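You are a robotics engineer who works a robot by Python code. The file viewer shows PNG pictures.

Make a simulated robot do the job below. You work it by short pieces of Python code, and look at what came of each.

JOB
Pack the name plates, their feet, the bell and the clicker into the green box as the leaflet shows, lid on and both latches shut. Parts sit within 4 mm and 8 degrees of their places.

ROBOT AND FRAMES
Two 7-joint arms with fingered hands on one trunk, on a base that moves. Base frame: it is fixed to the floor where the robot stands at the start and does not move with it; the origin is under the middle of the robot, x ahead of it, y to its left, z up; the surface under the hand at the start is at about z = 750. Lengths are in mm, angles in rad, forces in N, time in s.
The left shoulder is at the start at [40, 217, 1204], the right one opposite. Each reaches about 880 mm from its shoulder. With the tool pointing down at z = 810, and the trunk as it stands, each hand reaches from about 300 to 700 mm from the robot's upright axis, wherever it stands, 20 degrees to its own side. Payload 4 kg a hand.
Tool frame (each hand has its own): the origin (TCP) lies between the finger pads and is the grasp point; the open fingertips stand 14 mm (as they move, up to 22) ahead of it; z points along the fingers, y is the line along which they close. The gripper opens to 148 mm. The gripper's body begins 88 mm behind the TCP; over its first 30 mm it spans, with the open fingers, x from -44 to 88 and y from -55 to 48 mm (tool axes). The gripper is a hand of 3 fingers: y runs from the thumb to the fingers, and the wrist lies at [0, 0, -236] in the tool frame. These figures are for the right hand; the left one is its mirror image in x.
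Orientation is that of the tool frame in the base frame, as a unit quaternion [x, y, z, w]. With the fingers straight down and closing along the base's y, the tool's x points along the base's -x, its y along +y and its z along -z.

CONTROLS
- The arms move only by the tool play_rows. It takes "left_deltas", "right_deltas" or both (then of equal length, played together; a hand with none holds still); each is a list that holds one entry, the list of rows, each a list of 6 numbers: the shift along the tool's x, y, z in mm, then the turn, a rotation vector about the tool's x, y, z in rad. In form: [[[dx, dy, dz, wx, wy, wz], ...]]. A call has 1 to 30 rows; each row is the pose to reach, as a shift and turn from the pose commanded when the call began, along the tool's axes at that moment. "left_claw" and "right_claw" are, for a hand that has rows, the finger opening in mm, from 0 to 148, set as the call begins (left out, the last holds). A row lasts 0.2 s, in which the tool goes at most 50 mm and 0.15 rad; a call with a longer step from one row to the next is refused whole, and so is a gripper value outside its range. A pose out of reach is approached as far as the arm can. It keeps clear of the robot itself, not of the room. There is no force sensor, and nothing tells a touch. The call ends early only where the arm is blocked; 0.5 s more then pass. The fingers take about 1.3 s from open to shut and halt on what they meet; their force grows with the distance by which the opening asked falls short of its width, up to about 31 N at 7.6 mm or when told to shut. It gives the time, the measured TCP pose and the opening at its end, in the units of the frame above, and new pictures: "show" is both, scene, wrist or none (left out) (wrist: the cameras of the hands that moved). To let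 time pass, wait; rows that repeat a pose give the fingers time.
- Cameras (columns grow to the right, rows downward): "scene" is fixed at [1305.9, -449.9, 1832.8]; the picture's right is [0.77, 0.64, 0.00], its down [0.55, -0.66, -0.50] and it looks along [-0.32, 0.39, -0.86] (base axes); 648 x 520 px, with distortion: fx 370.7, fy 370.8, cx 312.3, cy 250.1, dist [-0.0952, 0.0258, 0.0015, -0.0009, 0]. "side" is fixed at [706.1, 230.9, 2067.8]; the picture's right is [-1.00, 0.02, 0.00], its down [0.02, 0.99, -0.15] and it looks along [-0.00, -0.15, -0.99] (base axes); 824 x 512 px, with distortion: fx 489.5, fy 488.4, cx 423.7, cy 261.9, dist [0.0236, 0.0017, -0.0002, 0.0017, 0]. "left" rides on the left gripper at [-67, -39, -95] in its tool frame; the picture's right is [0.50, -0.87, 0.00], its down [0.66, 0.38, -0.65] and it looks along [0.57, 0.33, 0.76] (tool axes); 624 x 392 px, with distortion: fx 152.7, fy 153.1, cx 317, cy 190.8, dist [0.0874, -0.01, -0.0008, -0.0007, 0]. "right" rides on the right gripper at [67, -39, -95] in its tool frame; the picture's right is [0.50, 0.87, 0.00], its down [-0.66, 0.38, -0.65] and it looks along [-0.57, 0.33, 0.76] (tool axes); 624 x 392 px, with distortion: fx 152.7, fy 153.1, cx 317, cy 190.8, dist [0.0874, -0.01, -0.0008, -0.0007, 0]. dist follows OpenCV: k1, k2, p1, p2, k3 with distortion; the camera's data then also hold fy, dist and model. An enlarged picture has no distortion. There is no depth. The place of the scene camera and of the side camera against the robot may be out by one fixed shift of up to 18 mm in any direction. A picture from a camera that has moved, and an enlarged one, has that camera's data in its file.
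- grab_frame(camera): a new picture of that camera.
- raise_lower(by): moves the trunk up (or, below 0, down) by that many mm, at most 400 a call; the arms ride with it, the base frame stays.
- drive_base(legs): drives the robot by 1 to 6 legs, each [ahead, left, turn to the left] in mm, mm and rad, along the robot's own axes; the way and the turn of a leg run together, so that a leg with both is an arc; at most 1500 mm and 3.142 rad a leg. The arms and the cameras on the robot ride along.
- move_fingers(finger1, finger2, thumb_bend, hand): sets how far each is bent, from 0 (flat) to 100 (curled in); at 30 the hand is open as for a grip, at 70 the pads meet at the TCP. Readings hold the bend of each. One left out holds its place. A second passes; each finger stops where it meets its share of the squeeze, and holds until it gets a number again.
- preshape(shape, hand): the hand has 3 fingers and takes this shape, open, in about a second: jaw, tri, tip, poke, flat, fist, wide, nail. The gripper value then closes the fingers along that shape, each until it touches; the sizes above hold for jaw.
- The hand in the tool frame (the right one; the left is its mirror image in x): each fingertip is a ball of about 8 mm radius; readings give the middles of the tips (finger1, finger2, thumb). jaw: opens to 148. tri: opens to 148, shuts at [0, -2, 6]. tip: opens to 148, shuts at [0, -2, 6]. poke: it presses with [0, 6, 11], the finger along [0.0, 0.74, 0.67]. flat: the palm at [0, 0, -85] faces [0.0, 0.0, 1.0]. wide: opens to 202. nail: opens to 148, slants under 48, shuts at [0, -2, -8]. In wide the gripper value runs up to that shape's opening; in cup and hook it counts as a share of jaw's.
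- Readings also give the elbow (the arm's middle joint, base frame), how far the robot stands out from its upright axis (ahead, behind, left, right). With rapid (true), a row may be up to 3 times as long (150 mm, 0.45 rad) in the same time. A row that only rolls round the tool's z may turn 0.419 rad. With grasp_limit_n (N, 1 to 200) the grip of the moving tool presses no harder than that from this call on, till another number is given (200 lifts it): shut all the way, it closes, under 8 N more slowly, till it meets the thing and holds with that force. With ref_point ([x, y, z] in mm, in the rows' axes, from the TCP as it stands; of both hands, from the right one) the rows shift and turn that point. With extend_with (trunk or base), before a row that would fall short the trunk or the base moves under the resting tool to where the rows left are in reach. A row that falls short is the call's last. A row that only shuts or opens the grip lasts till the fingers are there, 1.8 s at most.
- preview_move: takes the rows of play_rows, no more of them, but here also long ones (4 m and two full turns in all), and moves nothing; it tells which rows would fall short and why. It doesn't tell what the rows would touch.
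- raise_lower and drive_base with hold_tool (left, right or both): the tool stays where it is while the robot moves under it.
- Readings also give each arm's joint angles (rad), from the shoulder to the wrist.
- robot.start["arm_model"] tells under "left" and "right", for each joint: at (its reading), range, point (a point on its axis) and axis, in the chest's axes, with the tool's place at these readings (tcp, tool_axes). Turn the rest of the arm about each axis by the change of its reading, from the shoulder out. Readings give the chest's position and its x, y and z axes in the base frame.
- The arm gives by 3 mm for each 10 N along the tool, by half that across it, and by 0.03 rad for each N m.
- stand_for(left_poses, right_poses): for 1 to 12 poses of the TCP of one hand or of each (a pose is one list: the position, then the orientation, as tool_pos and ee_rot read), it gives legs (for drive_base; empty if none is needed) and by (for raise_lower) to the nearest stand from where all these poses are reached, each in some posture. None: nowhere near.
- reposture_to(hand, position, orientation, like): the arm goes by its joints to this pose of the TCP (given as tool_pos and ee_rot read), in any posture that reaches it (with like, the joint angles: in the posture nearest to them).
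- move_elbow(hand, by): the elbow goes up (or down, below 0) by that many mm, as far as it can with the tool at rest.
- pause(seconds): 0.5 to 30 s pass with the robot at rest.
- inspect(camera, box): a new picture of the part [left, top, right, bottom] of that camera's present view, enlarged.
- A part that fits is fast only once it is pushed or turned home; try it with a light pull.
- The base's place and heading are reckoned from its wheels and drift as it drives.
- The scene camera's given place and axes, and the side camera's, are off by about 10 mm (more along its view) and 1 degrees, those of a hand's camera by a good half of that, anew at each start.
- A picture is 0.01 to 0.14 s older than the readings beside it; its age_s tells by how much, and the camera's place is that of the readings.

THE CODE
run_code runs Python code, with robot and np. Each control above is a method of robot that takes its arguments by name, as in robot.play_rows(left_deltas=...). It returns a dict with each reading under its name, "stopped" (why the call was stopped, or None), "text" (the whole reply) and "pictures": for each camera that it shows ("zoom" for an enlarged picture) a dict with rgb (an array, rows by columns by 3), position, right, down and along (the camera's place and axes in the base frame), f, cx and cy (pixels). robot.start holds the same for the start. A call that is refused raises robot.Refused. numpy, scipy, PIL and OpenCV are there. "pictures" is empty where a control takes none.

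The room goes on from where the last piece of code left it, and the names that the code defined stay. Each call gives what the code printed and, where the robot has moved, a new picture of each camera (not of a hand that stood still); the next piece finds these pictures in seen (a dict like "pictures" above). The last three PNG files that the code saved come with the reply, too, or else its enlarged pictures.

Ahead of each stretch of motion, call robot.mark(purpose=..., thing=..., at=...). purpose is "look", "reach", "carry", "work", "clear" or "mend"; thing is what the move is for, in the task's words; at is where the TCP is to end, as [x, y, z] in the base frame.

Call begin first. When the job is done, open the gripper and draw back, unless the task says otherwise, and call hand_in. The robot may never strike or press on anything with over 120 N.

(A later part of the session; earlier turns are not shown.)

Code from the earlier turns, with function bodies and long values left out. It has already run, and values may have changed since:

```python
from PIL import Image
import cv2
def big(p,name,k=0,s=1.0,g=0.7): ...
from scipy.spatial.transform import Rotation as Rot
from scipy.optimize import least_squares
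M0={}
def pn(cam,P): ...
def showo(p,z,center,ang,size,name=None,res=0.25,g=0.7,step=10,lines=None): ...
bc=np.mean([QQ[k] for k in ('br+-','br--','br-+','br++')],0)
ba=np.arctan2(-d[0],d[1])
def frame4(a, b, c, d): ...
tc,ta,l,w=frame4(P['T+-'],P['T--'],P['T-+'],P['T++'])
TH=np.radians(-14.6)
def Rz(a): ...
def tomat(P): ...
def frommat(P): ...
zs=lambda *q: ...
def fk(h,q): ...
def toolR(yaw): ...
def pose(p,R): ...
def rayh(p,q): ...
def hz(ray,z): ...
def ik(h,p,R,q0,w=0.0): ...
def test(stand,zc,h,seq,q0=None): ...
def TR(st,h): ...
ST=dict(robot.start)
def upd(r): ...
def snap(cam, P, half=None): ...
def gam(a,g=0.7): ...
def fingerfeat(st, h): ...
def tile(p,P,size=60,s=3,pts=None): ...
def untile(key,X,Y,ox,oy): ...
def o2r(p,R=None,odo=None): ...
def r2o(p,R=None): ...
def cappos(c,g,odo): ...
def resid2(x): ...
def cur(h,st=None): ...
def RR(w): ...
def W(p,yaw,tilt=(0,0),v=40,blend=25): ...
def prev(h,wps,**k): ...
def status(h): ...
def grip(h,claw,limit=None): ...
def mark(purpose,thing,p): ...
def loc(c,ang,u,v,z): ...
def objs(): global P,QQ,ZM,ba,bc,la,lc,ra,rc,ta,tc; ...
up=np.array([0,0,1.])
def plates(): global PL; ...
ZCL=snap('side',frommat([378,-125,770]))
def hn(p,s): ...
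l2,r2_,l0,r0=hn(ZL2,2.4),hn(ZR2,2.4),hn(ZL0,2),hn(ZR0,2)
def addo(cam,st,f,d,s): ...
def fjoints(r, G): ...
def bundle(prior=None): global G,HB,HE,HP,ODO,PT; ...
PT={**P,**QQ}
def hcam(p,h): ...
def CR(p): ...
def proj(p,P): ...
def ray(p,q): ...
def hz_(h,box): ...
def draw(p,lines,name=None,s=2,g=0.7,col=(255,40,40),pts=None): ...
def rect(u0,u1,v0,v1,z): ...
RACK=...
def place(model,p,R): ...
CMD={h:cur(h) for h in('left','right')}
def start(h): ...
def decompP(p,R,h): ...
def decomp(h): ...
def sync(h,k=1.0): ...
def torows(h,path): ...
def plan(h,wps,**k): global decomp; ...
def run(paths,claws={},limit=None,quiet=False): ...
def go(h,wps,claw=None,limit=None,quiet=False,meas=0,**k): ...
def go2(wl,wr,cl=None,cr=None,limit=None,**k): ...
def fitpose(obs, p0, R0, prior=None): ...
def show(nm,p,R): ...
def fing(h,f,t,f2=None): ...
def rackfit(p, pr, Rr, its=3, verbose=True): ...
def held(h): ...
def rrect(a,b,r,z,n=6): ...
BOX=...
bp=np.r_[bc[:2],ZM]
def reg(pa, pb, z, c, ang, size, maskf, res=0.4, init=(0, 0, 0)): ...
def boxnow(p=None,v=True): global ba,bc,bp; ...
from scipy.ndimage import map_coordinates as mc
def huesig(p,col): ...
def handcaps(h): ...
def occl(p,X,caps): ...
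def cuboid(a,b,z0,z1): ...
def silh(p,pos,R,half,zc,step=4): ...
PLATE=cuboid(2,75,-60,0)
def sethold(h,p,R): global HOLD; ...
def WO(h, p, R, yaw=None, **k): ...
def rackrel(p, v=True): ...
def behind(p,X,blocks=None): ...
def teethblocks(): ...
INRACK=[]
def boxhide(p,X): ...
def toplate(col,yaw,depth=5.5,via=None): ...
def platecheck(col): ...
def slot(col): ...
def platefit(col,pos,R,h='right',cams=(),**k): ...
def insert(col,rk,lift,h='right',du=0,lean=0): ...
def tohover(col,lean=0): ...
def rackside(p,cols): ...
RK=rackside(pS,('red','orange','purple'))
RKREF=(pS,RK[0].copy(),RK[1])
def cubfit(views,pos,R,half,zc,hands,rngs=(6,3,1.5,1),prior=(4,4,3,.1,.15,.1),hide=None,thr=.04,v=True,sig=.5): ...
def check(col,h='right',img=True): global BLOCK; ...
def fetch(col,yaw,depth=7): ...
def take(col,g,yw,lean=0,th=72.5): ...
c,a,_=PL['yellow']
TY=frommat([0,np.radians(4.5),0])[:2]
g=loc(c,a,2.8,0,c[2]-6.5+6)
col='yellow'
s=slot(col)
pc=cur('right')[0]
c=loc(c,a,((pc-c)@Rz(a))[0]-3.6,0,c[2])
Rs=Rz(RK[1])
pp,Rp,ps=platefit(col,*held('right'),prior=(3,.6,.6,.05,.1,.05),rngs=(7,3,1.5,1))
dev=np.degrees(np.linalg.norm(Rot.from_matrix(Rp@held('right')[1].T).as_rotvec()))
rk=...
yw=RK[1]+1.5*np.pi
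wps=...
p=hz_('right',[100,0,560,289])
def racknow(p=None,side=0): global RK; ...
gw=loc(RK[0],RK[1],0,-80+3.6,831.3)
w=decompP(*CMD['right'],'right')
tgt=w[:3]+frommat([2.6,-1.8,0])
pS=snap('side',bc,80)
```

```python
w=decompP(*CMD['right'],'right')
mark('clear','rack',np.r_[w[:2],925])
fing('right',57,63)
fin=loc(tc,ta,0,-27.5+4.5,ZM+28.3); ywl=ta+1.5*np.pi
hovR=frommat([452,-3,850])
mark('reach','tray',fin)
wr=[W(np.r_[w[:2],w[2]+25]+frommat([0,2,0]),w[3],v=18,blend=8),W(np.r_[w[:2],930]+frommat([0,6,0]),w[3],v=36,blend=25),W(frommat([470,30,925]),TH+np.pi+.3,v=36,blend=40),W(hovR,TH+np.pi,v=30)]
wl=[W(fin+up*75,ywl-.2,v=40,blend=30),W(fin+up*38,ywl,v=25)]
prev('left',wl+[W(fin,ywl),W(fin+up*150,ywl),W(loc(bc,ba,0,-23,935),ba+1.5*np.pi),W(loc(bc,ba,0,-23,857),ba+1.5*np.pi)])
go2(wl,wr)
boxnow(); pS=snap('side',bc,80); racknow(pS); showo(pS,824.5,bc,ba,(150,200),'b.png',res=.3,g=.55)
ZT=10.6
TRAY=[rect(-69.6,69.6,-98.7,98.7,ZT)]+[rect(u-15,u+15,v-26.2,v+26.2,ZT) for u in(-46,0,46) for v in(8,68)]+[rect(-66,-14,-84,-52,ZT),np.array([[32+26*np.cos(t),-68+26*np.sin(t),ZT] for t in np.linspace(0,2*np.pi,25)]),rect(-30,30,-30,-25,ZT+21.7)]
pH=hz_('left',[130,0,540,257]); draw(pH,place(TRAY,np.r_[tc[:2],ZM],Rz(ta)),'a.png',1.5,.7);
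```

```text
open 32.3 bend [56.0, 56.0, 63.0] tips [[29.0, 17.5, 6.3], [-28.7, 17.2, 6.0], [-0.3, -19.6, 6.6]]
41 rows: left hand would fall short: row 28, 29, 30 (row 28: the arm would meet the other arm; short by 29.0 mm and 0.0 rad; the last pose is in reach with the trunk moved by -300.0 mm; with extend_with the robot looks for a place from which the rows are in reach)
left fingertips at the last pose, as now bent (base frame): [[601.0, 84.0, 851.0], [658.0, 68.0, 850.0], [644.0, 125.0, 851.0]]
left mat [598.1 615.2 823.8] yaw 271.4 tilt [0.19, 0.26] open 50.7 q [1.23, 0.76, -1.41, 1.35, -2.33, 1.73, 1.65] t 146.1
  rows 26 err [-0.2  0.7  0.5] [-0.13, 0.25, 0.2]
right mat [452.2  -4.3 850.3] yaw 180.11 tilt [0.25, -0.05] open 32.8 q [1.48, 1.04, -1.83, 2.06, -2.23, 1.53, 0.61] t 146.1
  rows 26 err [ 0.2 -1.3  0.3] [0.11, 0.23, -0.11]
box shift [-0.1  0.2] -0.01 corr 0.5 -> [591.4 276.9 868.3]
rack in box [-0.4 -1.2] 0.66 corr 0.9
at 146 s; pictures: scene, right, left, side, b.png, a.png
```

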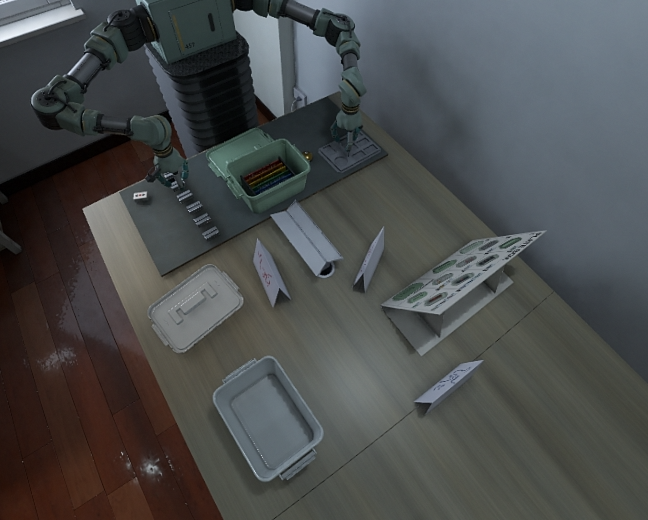

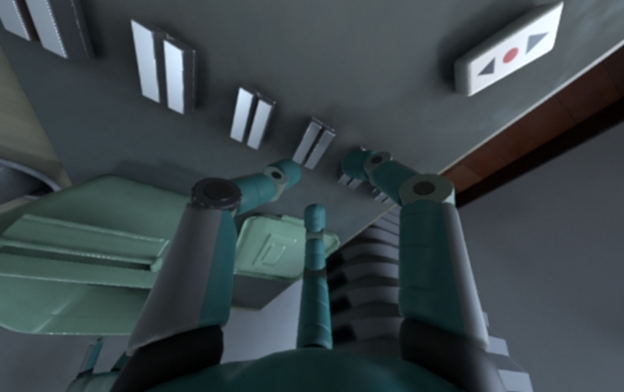

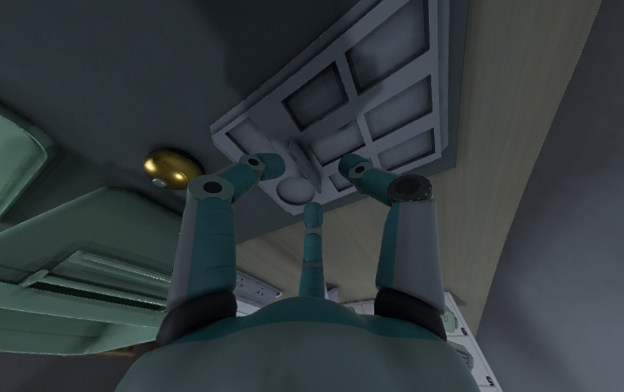

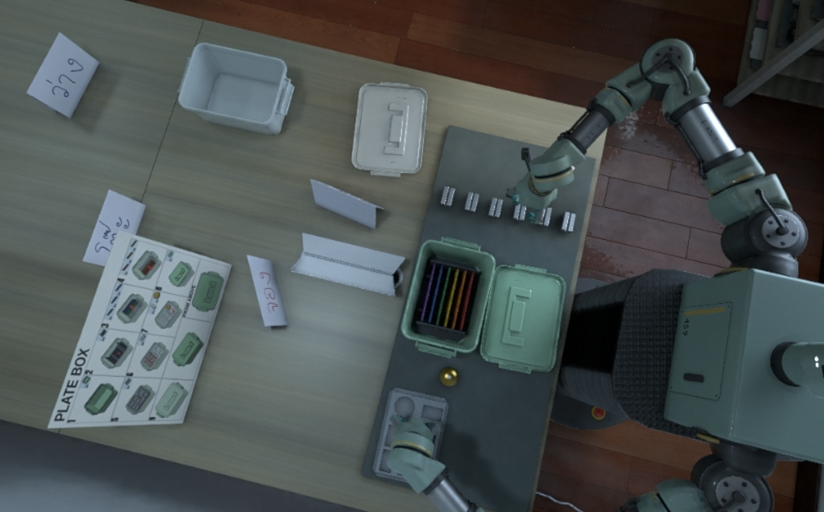

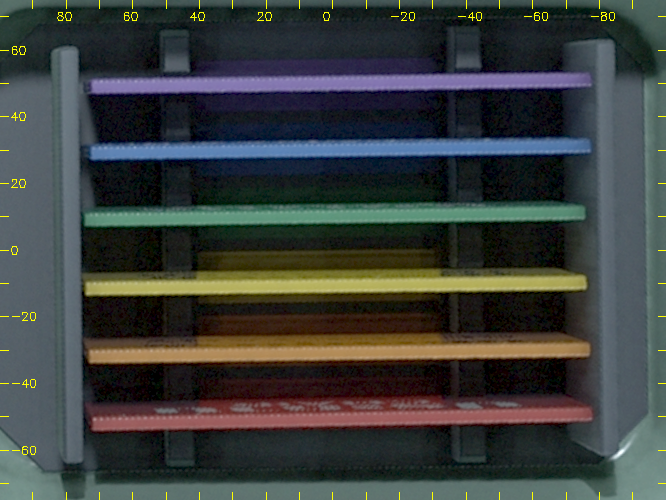

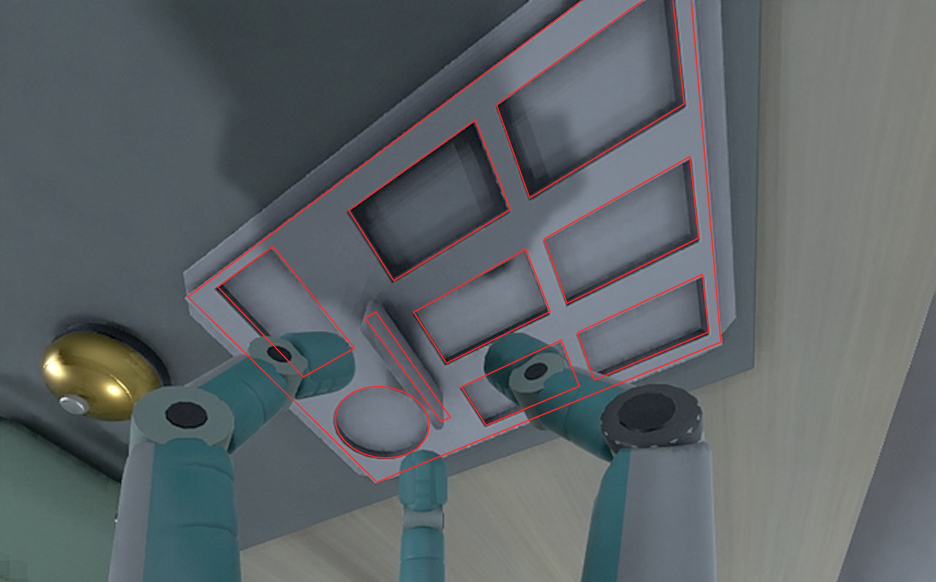

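```python
def edgefit(p,model,pos,R,caps,rngs=(4,2,1),prior=(3,3,3,.1,.1,.05),step=5,hide=None,free=None,v=True,sig=.4):
    g=np.log(cv2.GaussianBlur(cv2.cvtColor(p['rgb'],cv2.COLOR_RGB2GRAY).astype(np.float32),(0,0),.8)+6); Mm=[];T=[]
    for L in model:
        for A,B in zip(L[:-1],L[1:]):
            d=np.linalg.norm(B-A); n=max(1,int(d/step))
            for t in (np.arange(n)+.5)/n: Mm.append(A+(B-A)*t); T.append((B-A)/d)
    Mm0,T=np.array(Mm),np.array(T); pos0,R0=pos.copy(),R.copy(); x=np.zeros(6); prior=np.array(prior); H,W_=g.shape
    for rng in rngs:
        X=pos+Mm0@R.T; ok=~occl(p,X,caps)
        if hide is not None: ok&=~hide(p,X)
        q=proj(p,X); t=proj(p,X+T@R.T)-q; n=np.stack([t[:,1],-t[:,0]],1); n/=np.linalg.norm(n,axis=1)[:,None]
        dep=(X-CR(p)[0])@CR(p)[1][:,2]; sc=p['f']/dep; e=[]
        for i in np.where(ok&(dep>20))[0]:
            r=max(2,rng*sc[i])
            if not(r+2<q[i,0]<W_-r-3 and r+2<q[i,1]<H-r-3): continue
            s_=np.arange(-r-.75,r+.76,.25); Pq=q[i]+s_[:,None]*n[i]; val=mc(g,[Pq[:,1],Pq[:,0]],order=1); d=np.abs(val[:-6]-val[6:])*np.exp(-.3*(s_[3:-3]/r)**2); k=d.argmax()
            if d[k]>.04 and 0<k<len(d)-1: e.append((Mm0[i],q[i]+s_[k+3]*n[i],n[i],sc[i]))
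        Mm,Qq,Nn,S=[np.array(a) for a in zip(*e)]
        def f(x):
            r=((proj(p,pos0+R0@x[:3]+Mm@(R0@Rot.from_rotvec(x[3:]).as_matrix()).T)-Qq)*Nn).sum(1)/S/sig
            return np.r_[np.sign(r)*np.sqrt(np.log1p(r*r)),x/prior]
        x=least_squares(f,x,x_scale=[1,1,1,.01,.01,.01]).x; pos=pos0+R0@x[:3]; R=R0@Rot.from_rotvec(x[3:]).as_matrix()
    if v: print('edges',len(Mm),'med',np.median(np.abs(f(x)[:-6])).round(2))
    return pos,R
fin=loc(tc,ta,0,-28+4.0,ZM+29)
go('left',[W(fin,ywl,v=13)],limit=20,meas=.5)
fing('left',62.5,75)
sethold('left',np.r_[tc[:2],ZM],Rz(ta))
mark('carry','tray',loc(bc,ba,0,-23,857))
w=decompP(*CMD['left'],'left')
go('left',[W(w[:3]+up*5,w[3],v=3,blend=2),W(w[:3]+up*60+frommat([0,-8,0]),w[3],v=16)])
print(ST['left_fingertips'])
pH=hz_('left',[130,0,540,257]); pe,Re=held('left'); piv=cur('left')[0]-up*6; best=None
for dq in np.radians([-9,-6,-3,0,3,6,9]):
    Rq=Rot.from_rotvec(Re[:,0]*dq).as_matrix(); pt,Rt=edgefit(pH,TRAY[:8],piv+Rq@(pe-piv),Rq@Re,handcaps('left'),prior=(2,2,1,.03,.03,.03)); show(round(np.degrees(dq)),pt,Rt)
draw(pH,place(TRAY,pe,Re),'a.png',1.5,.7);
```

```text
left mat [598.  613.  785.6] yaw 271.4 tilt [0.19, 0.26] open 51.8 q [1.16, 0.72, -1.4, 1.29, -2.34, 1.65, 1.66] t 147.5
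  rows 4 err [-0.4 -0.5 -0.4] [-0.13, 0.25, 0.2]
open 15.4 bend [58.0, 61.0, 70.0] tips [[-25.9, 15.5, 7.0], [18.6, 16.5, 6.3], [0.3, 0.3, 2.9]]
left mat [597.5 604.9 844.9] yaw 271.51 tilt [0.08, 0.24] open 14.5 q [1.27, 0.76, -1.42, 1.39, -2.33, 1.78, 1.66] t 150.8
  rows 6 err [-0.8 -0.5 -1. ] [0.02, 0.14, 0.22]
[[-21.1, 17.5, 8.3], [21.3, 12.2, 4.9], [0.4, -1.1, 2.4]]
edges 107 med 0.69
-9 mat [597.5 624.3 815. ] yaw,pitch(about y),roll(about x) [3.64, -1.91, -8.99]
edges 93 med 0.8
-6 mat [597.1 624.3 816.9] yaw,pitch(about y),roll(about x) [2.08, -0.6, -4.75]
edges 96 med 0.78
-3 mat [597.  629.  815.6] yaw,pitch(about y),roll(about x) [1.55, -0.3, -4.33]
edges 85 med 0.79
0 mat [595.4 628.8 817.4] yaw,pitch(about y),roll(about x) [3.54, 0.72, 2.9]
edges 95 med 0.88
3 mat [594.9 630.2 818.3] yaw,pitch(about y),roll(about x) [3.04, 0.25, 3.33]
edges 83 med 0.85
6 mat [596.9 629.3 818.4] yaw,pitch(about y),roll(about x) [1.23, -1.28, 7.39]
edges 77 med 0.84
9 mat [595.6 630.1 820.2] yaw,pitch(about y),roll(about x) [1.5, 0.94, 10.03]
at 151 s; pictures: scene, left, side, a.png
```

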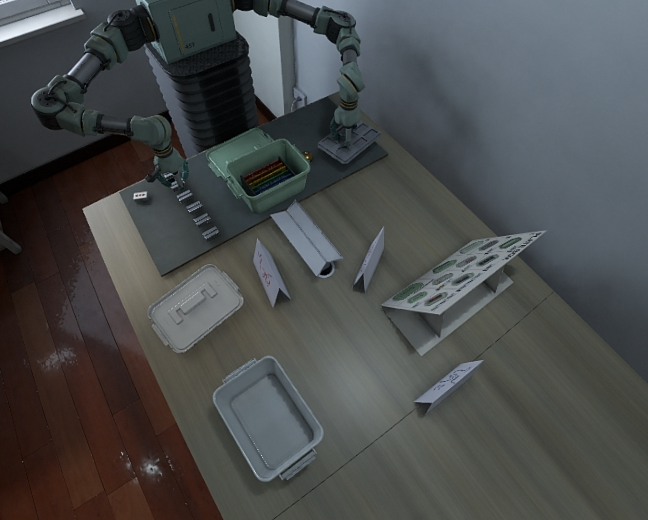

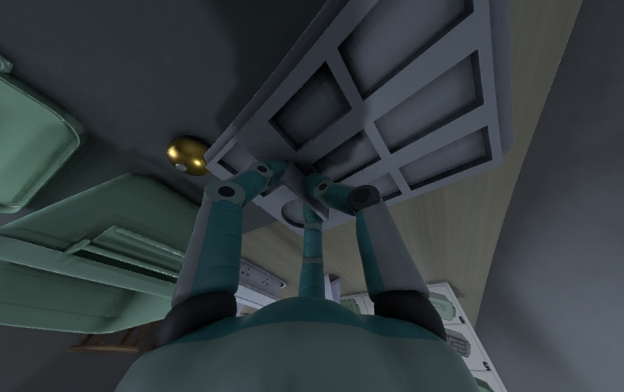

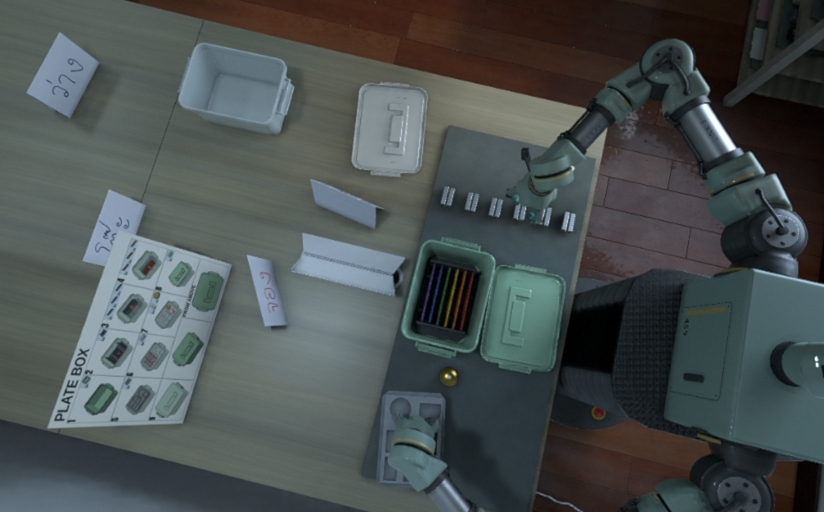

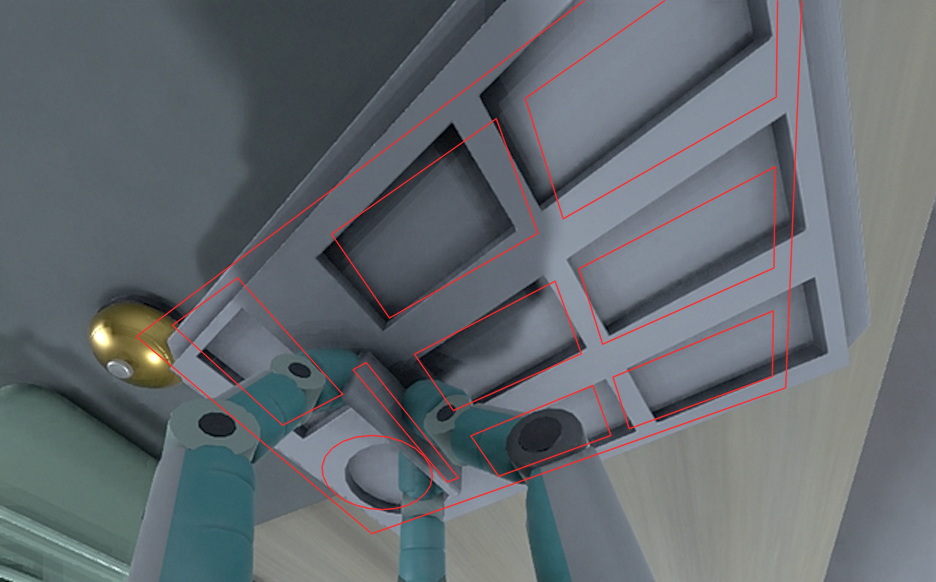

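```python
ob=[(pH,1.5,(u,v,ZT),q) for u,v,q in [(-61,-18.2,(317,258)),(-61,34.2,(453,123)),(-31,34.2,(515,230)),(-31,-18.2,(385,330)),(-61,41.8,(481,93)),(-31,41.8,(541,211)),(-31,94.2,(772,35)),(-15,41.8,(568,259)),(-15,94.2,(785,113)),(15,94.2,(805,229)),(15,41.8,(609,335)),(31,94.2,(815,277)),(61,94.2,(828,353)),(69.6,98.7,(847,366))]]
pt,Rt=fitpose(ob,pe,Re); show('tray',pt,Rt)
pt,Rt=edgefit(pH,TRAY[:8],pt,Rt,handcaps('left'),rngs=(1.5,1)); show('tray',pt,Rt)
p0,R0=cur('left'); print('tips in tray frame',[(p0+R0@np.array(t)-pt)@Rt for t in ST['left_fingertips']])
TRAYO=[np.array([[76.5,94.5,4],[62.5,108,4],[-62.5,108,4],[-76.5,94.5,4],[-76.5,-94.5,4],[-62.5,-108,4],[62.5,-108,4],[76.5,-94.5,4],[76.5,94.5,4]])]
pC=snap('scene',pt,54); draw(pC,place(TRAY+TRAYO,pt,Rt),'a.png',1.4,.7);
```

```text
res [0.2 0.8 1.1 1.1 1.9 0.5 0.5 0.1 0.7 0.5 0.1 0.4 0.3 1. ]
tray mat [597.  630.1 819.5] yaw,pitch(about y),roll(about x) [10.22, -2.74, 4.34]
edges 223 med 0.41
tray mat [596.5 629.9 820.3] yaw,pitch(about y),roll(about x) [10.18, -2.53, 4.14]
tips in tray frame [array([-26.2, -37.5,  20.4]), array([ 16.6, -38.5,  21.8]), array([ -1.9, -22. ,  24. ])]
at 151 s; pictures: a.png
```

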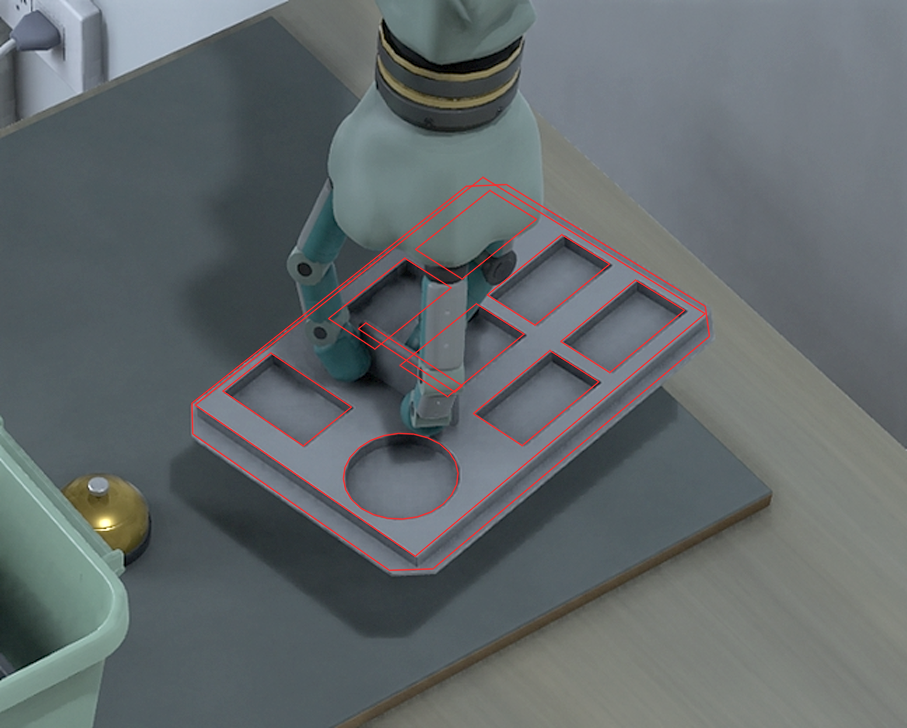

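```python
sethold('left',pt,Rt); Rb=Rz(ba); ZTR=829.0
wps=[WO('left',np.r_[pt[:2],912]+frommat([0,-30,0]),Rb,v=30,blend=30),WO('left',np.r_[bc[:2],915],Rb,v=38,blend=22),WO('left',np.r_[bc[:2],862],Rb,v=18)]
prev('left',wps+[WO('left',np.r_[bc[:2],ZTR],Rb)])
go('left',wps); print(ST['left_fingertips'])
pH=hz_('left',[130,0,540,257]); pt,Rt=edgefit(pH,TRAY[:8],*held('left'),handcaps('left'),rngs=(3,1.5,1)); show('tray',pt,Rt); show('exp',*held('left')); print('box',tomat(bc))
pS=snap('side',bc,90); a1=draw(pH,place(TRAY,pt,Rt),None,1.2,.7); draw(pS,place(TRAY+TRAYO,pt,Rt)+place(BOX,bp,Rz(ba)),'b.png',1.3,.7); Image.fromarray(a1).save('a.png')
```

```text
17 rows: every row is in reach
left fingertips at the last pose, as now bent (base frame): [[605.0, 85.0, 850.0], [647.0, 73.0, 852.0], [633.0, 94.0, 854.0]]
left mat [590.3 254.1 887.7] yaw 261.14 tilt [-4.16, 2.53] open 14.5 q [1.37, 0.06, -1.44, 1.17, -2.33, 1.88, 1.9] t 155.3
  rows 16 err [ 1.3  0.1 -0.8] [0.07, -0.2, -0.19]
[[-21.1, 17.5, 8.3], [20.7, 10.8, 4.9], [0.4, -1.1, 2.4]]
edges 232 med 0.37
tray mat [592.8 276.9 861.4] yaw,pitch(about y),roll(about x) [0.31, -0.54, 0.05]
exp mat [592.8 276.9 861.2] yaw,pitch(about y),roll(about x) [-0.08, -0.23, -0.14]
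box [591.4 276.9 868.3]
at 155 s; pictures: scene, left, side, b.png, a.png
```

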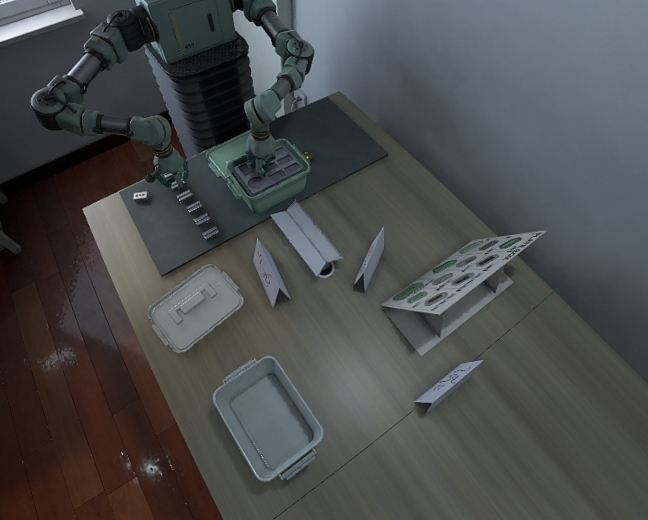

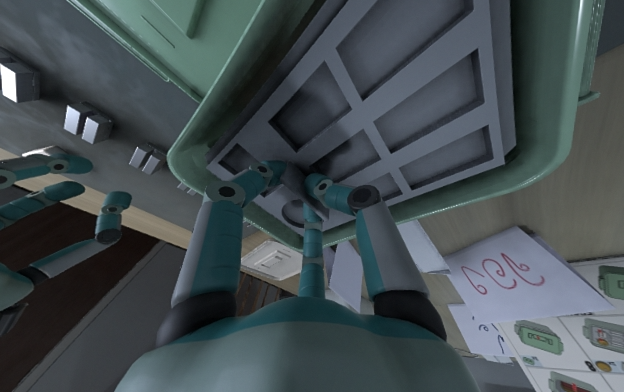

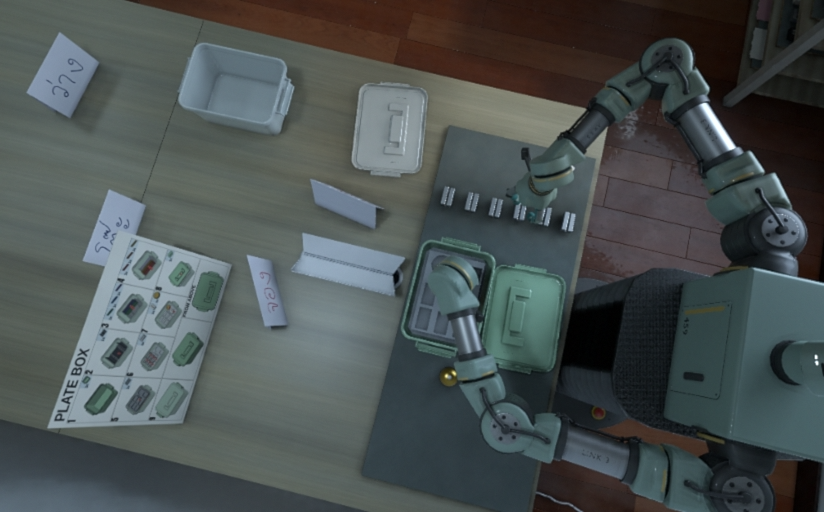

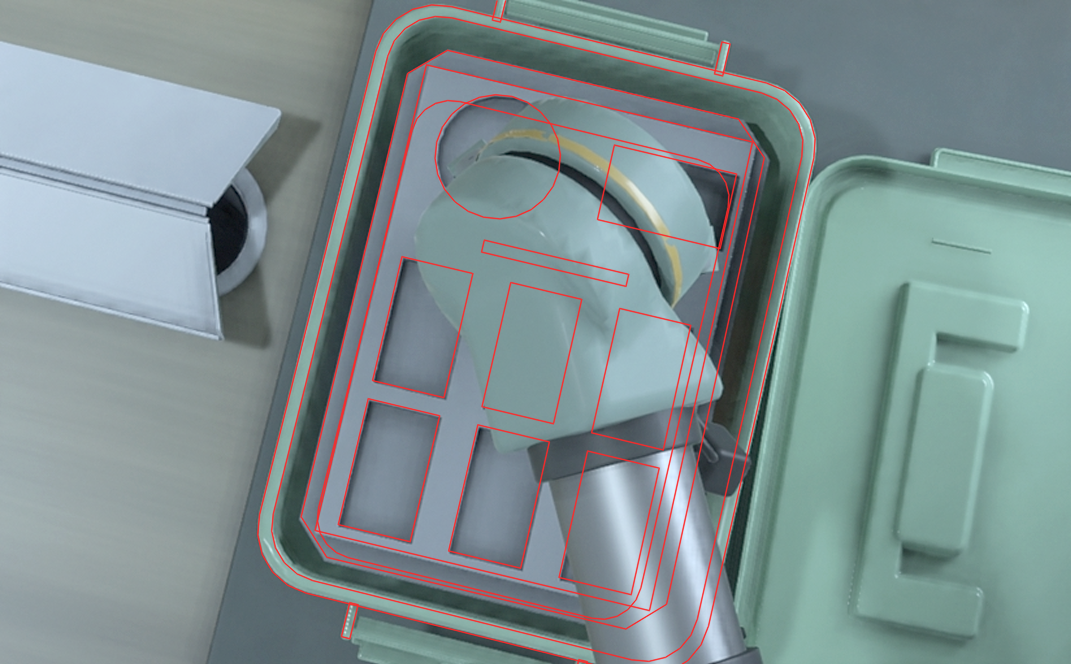

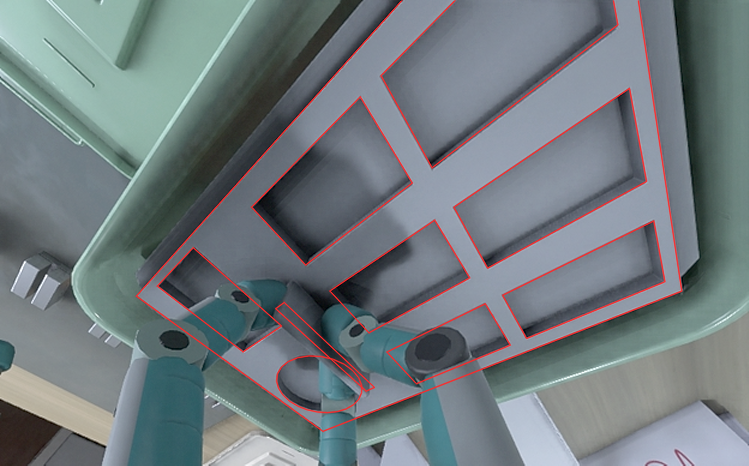

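```python
pt=pt+frommat([-.3,0,0]); sethold('left',pt,Rt)
go('left',[WO('left',np.r_[bc[:2],842],Rb,v=12,blend=4),WO('left',np.r_[bc[:2],ZTR-.8],Rb,v=6)],meas=.7)
pH=hz_('left',[130,0,540,257]); pt,Rt=edgefit(pH,TRAY[:8],*held('left'),handcaps('left'),rngs=(3,1.5,1)); show('tray',pt,Rt); show('exp',*held('left'))
pS=snap('side',bc,90); p2,R2=edgefit(pS,[TRAY[i] for i in (0,4,5,6)],pt,Rt,handcaps('left'),rngs=(2,1),prior=(2,2,.1,.001,.001,.02)); show('side',p2,R2); print('box',tomat(bc))
draw(pS,place(TRAY+TRAYO,p2,R2),'b.png',1.0,.7);
```

```text
left mat [589.1 255.1 854.8] yaw 260.69 tilt [-3.94, 3.13] open 14.5 q [1.32, 0.05, -1.46, 1.11, -2.34, 1.83, 1.88] t 156.7
  rows 5 err [-0.2  1.   0.2] [-0.0, 0.24, -0.03]
edges 234 med 0.44
tray mat [591.5 277.9 828.7] yaw,pitch(about y),roll(about x) [-0.16, -0.02, -0.06]
exp mat [591.2 278.  828.5] yaw,pitch(about y),roll(about x) [-0.17, 0.03, 0.24]
edges 123 med 0.61
side mat [592.1 278.8 828.7] yaw,pitch(about y),roll(about x) [-0.33, -0.02, -0.06]
box [591.4 276.9 868.3]
at 157 s; pictures: scene, left, side, b.png
```

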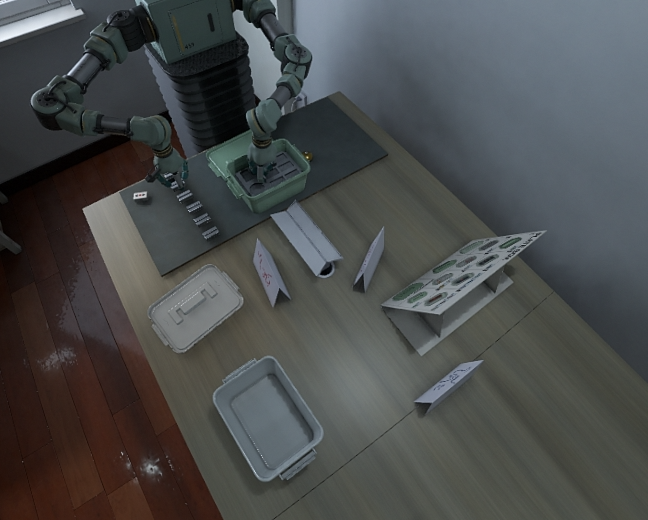

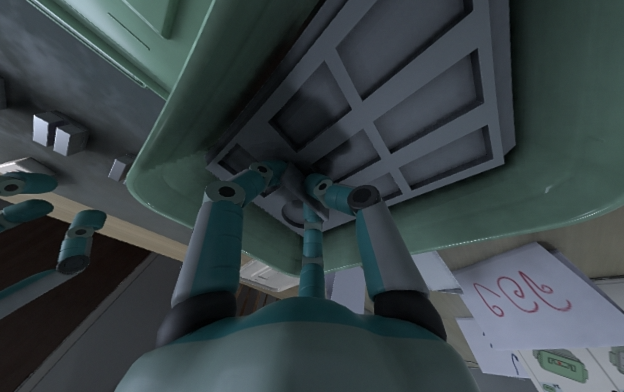

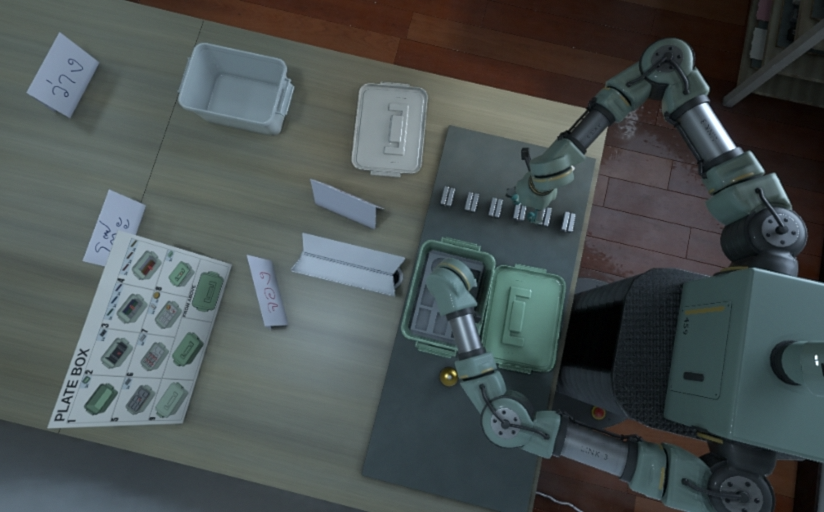

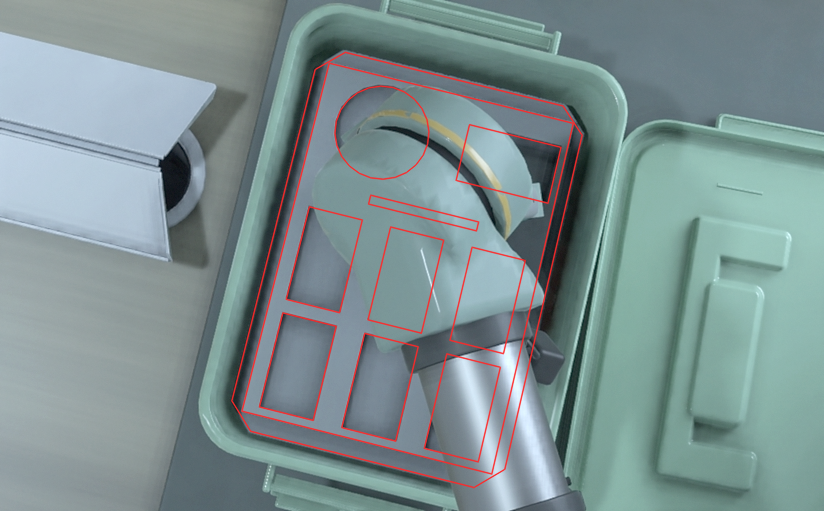

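```python
w=decompP(*CMD['left'],'left')
go('left',[W(w[:3]+frommat([-.5,-2.0,-.8]),w[3],w[4:],v=3)])
park=frommat([520,560,900]); mark('clear','tray',park)
grip('left',62)
w=decompP(*CMD['left'],'left')
go('left',[W(np.r_[w[:2],935],w[3],w[4:],v=30,blend=30),W(frommat([540,480,935]),w[3],v=40,blend=30),W(park,w[3],v=40)])
boxnow()
def traynow(p=None,v=True,caps=[]):
    global TP
    p=snap('side',bc,80) if p is None else p
    pt,Rt=edgefit(p,TRAY[:9],TP[0],Rz(TP[1]),caps,rngs=(3,1.5,.8),prior=(3,3,.05,.0005,.0005,.03),v=v)
    TP=(pt,np.arctan2(Rt[1,0],Rt[0,0])); print('tray in box',((pt-bc)@Rz(ba))[:2],np.degrees(TP[1]-ba).round(2)); return p
TP=(np.r_[bc[:2],828.7],ba); pS=traynow(); TRREF=(pS,TP[0].copy(),TP[1])
pC=snap('scene',bc,62); p2,R2=edgefit(pC,[TRAY[i] for i in (1,2,3,4,7)],TP[0],Rz(TP[1]),[],rngs=(3,1.5,.8),prior=(.05,.05,3,.01,.01,.0005),hide=boxhide); show('scene',p2,R2)
draw(pC,place(TRAY,*(TP[0],Rz(TP[1])))+place(BOX[:2],bp,Rz(ba)),'a.png',1.7,.7)
showo(pS,839.3,bc,ba,(200,270),'b.png',res=.3);
```

```text
left mat [588.7 252.8 857. ] yaw 260.69 tilt [-3.94, 3.13] open 14.4 q [1.32, 0.04, -1.46, 1.11, -2.34, 1.83, 1.88] t 157.4
  rows 1 err [-0.   0.5  3.2] [-0.0, 0.18, -0.03]
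open 62.1 bend [53.0, 53.0, 53.0] tips [[-34.3, 19.4, 5.7], [34.0, 20.4, 5.8], [0.7, -38.5, 5.6]]
left mat [519.7 560.8 903.2] yaw 260.83 tilt [-0.13, 0.22] open 62.0 q [1.36, 0.87, -1.46, 1.84, -2.32, 1.9, 1.76] t 163.1
  rows 13 err [-0.3  0.8  3.2] [0.14, -0.07, 0.25]
box shift [-0.1  0.1] -0.0 corr 0.5 -> [591.4 276.8 868.3]
edges 380 med 0.58
tray in box [-0.3 -1.2] -0.17
edges 160 med 0.39
scene mat [591.1 275.6 828.7] yaw,pitch(about y),roll(about x) [-0.33, 0.35, 0.2]
at 163 s; pictures: scene, left, side, a.png, b.png
```

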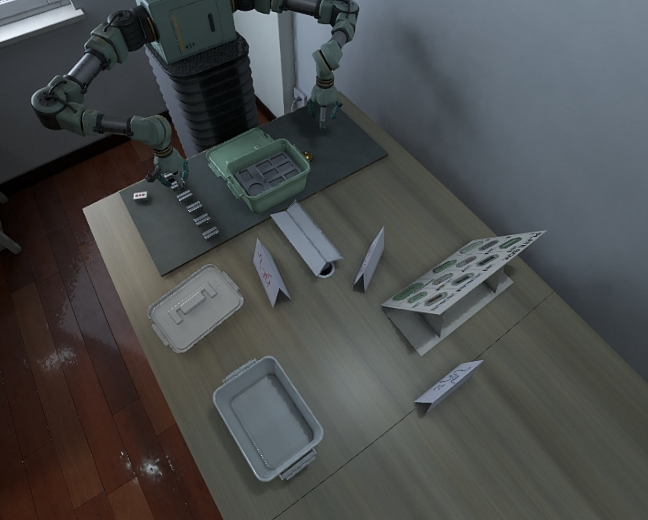

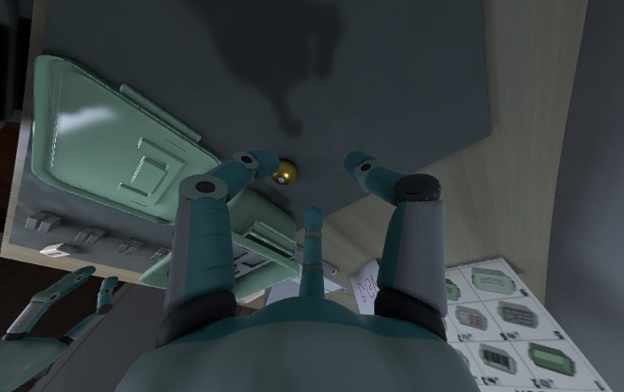

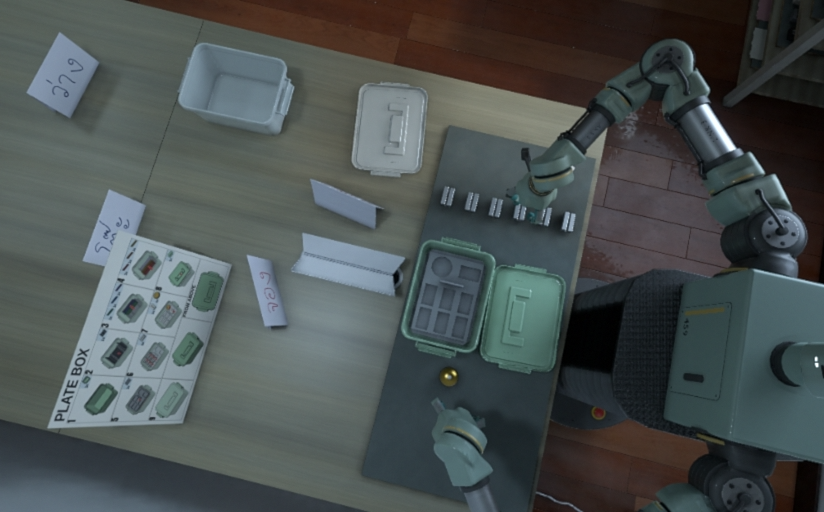

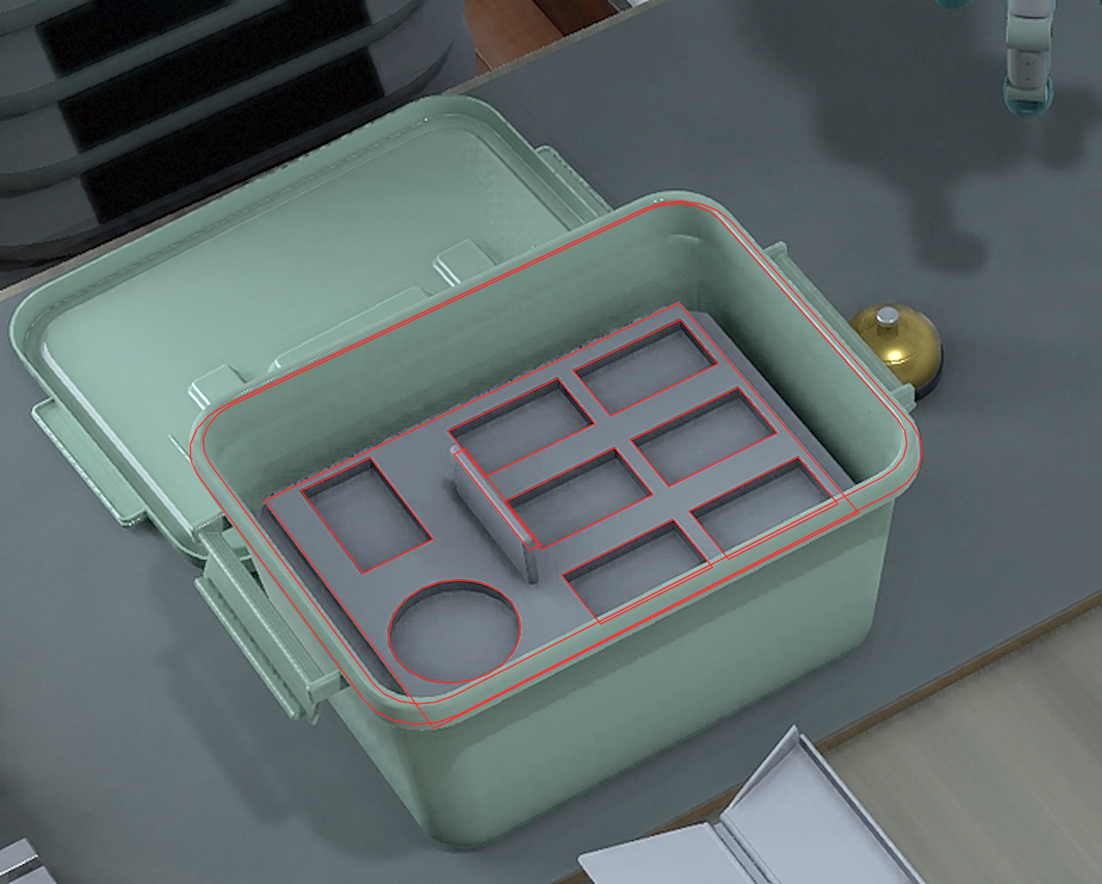

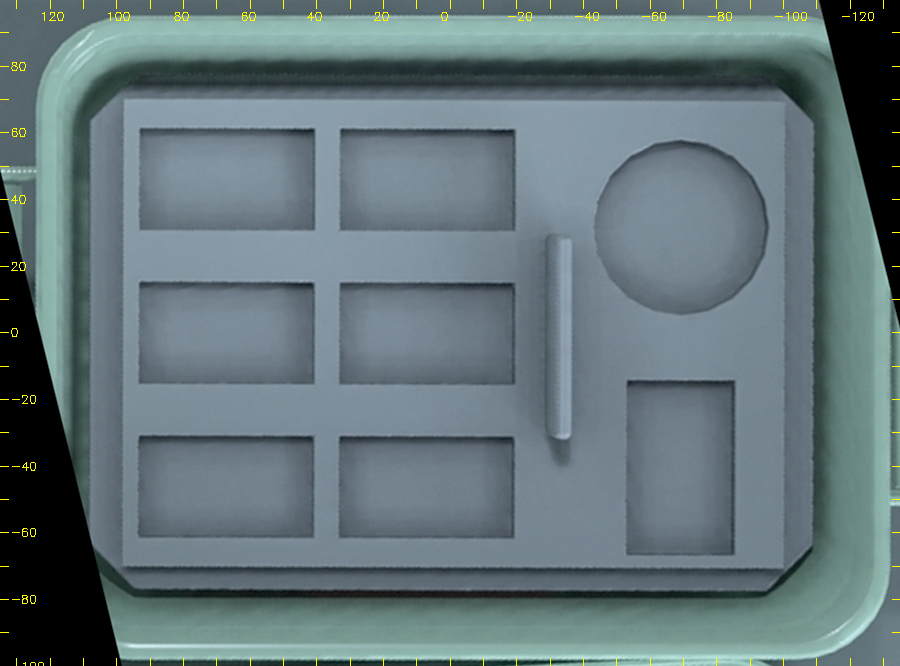

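```python
cf=frommat([485,0,0]); pF=snap('side',cf+[0,0,778],100); pFc=snap('scene',frommat([560,0,778]),54)
A=np.hstack([showo(snap('side',frommat([585,5,778])),777,frommat([585,5,0]),TH,(180,90),res=.2),showo(pFc,777,frommat([585,5,0]),TH,(180,90),res=.2)])
cl=frommat([370,-130,0]); bl=PT['bell']
B=np.vstack([np.hstack([showo(ZCL,775,cl,TH,(90,90),res=.2),showo(M0['scene'],775,cl,TH,(90,90),res=.2)]),np.hstack([showo(M0['side'],762,bl,TH,(90,90),res=.2),showo(snap('scene',bl),762,bl,TH,(90,90),res=.2)])])
Image.fromarray(np.hstack([A,B])).save('a.png')
p=hz_('left',[255,150,315,188]); big(p,'b.png',0,1); print(tomat(bl))
```

```text
[538.5 470.3 791.5]
at 163 s; pictures: a.png, b.png
```

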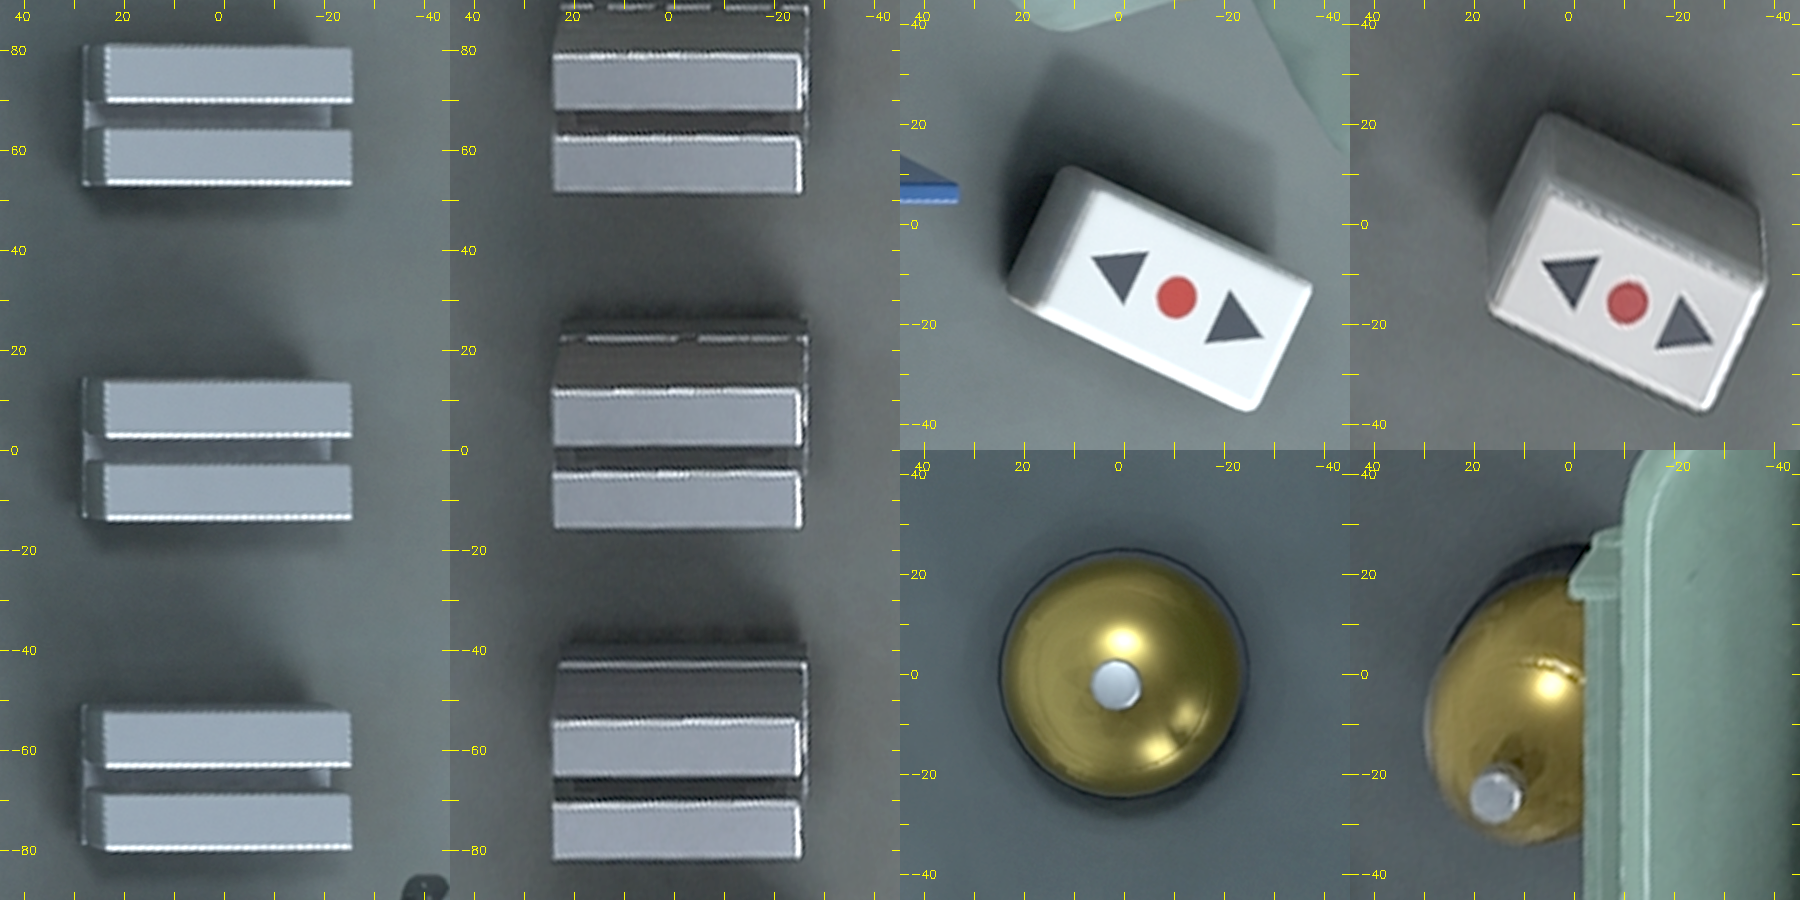

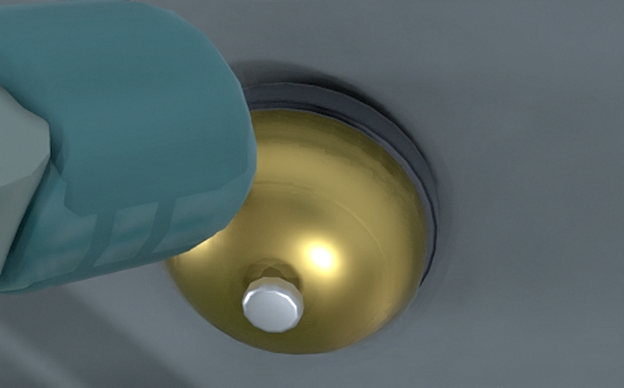

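```python
p0,R0=HP[2,'right']; Ch,Rh=p0+R0@HE['right'][0],R0@HE['right'][1]
for j,(X,Y),q in [(2,(100,325),(132,667)),(3,(185,390),(350,604))]:
    n1=untile(('right','side'),X,Y,0,0); n2=r2_(*q)
    def f(x):
        a=p0+R0@[-9,x[0],x[1]]; b=(p0+R0@[9,x[0],x[1]]-Ch)@Rh
        return np.r_[(pn('side',a)-n1)*1200,(b[:2]/b[2]-n2)*100]
    s=least_squares(f,[-45,-25]); print('thumb j',j,s.x,s.fun)
def pocket(i,j): return loc(TP[0],TP[1],46*i,8+60*j,TP[0][2]+5+22)
for nm,i,j,yaw,tl in [('far',1,1,2*np.pi,0),('far',1,1,2*np.pi,-4),('far0',1,0,2*np.pi,0),('mid',0,1,2*np.pi,0)]:
    g=pocket(i,j)+frommat([10.7,0,0]); T_=frommat([0,np.radians(tl),0])[:2]; print(nm,tl,end=' ')
    r=robot.preview_move(right_deltas=[torows('right',[np.r_[frommat([500,0,850]),TH+1.5*np.pi,0,0],np.r_[frommat([520,0,850]),TH+yaw,T_],np.r_[g+up*65,TH+yaw,T_],np.r_[g,TH+yaw,T_]])]); print(r['text'].split('\n')[0][:200])
for a_ in (651,585,518,452,385,319):
    for yaw in (np.pi,2*np.pi):
        r=robot.preview_move(right_deltas=[torows('right',[np.r_[frommat([452,0,850]),TH+(np.pi+yaw)/2,0,0],np.r_[frommat([a_+(10.7 if yaw>4 else -10.7),0,820]),TH+yaw,0,0],np.r_[frommat([a_+(10.7 if yaw>4 else -10.7),0,779]),TH+yaw,0,0]])]); print(a_,round(yaw,1),r['text'].split('\n')[0][:150])
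```

```text
thumb j 2 [-54.1 -40.8] [ 1.3  1.  -0.8 -0.4]
thumb j 3 [-33.8 -14.5] [-0.1  0.2 -0.   0.1]
far 0 every row is in reach
far -4 every row is in reach
far0 0 every row is in reach
mid 0 every row is in reach
651 3.1 every row is in reach
651 6.3 right hand would fall short: row 2, 3 (row 2: joint 7 at its end (1 is at the shoulder); short by 9.0 mm and 0.07 rad; another posture of the arm reac
585 3.1 every row is in reach
585 6.3 every row is in reach
518 3.1 every row is in reach
518 6.3 every row is in reach
452 3.1 every row is in reach
452 6.3 every row is in reach
385 3.1 every row is in reach
385 6.3 every row is in reach
319 3.1 every row is in reach
319 6.3 every row is in reach
at 163 s; pictures: scene, side
```

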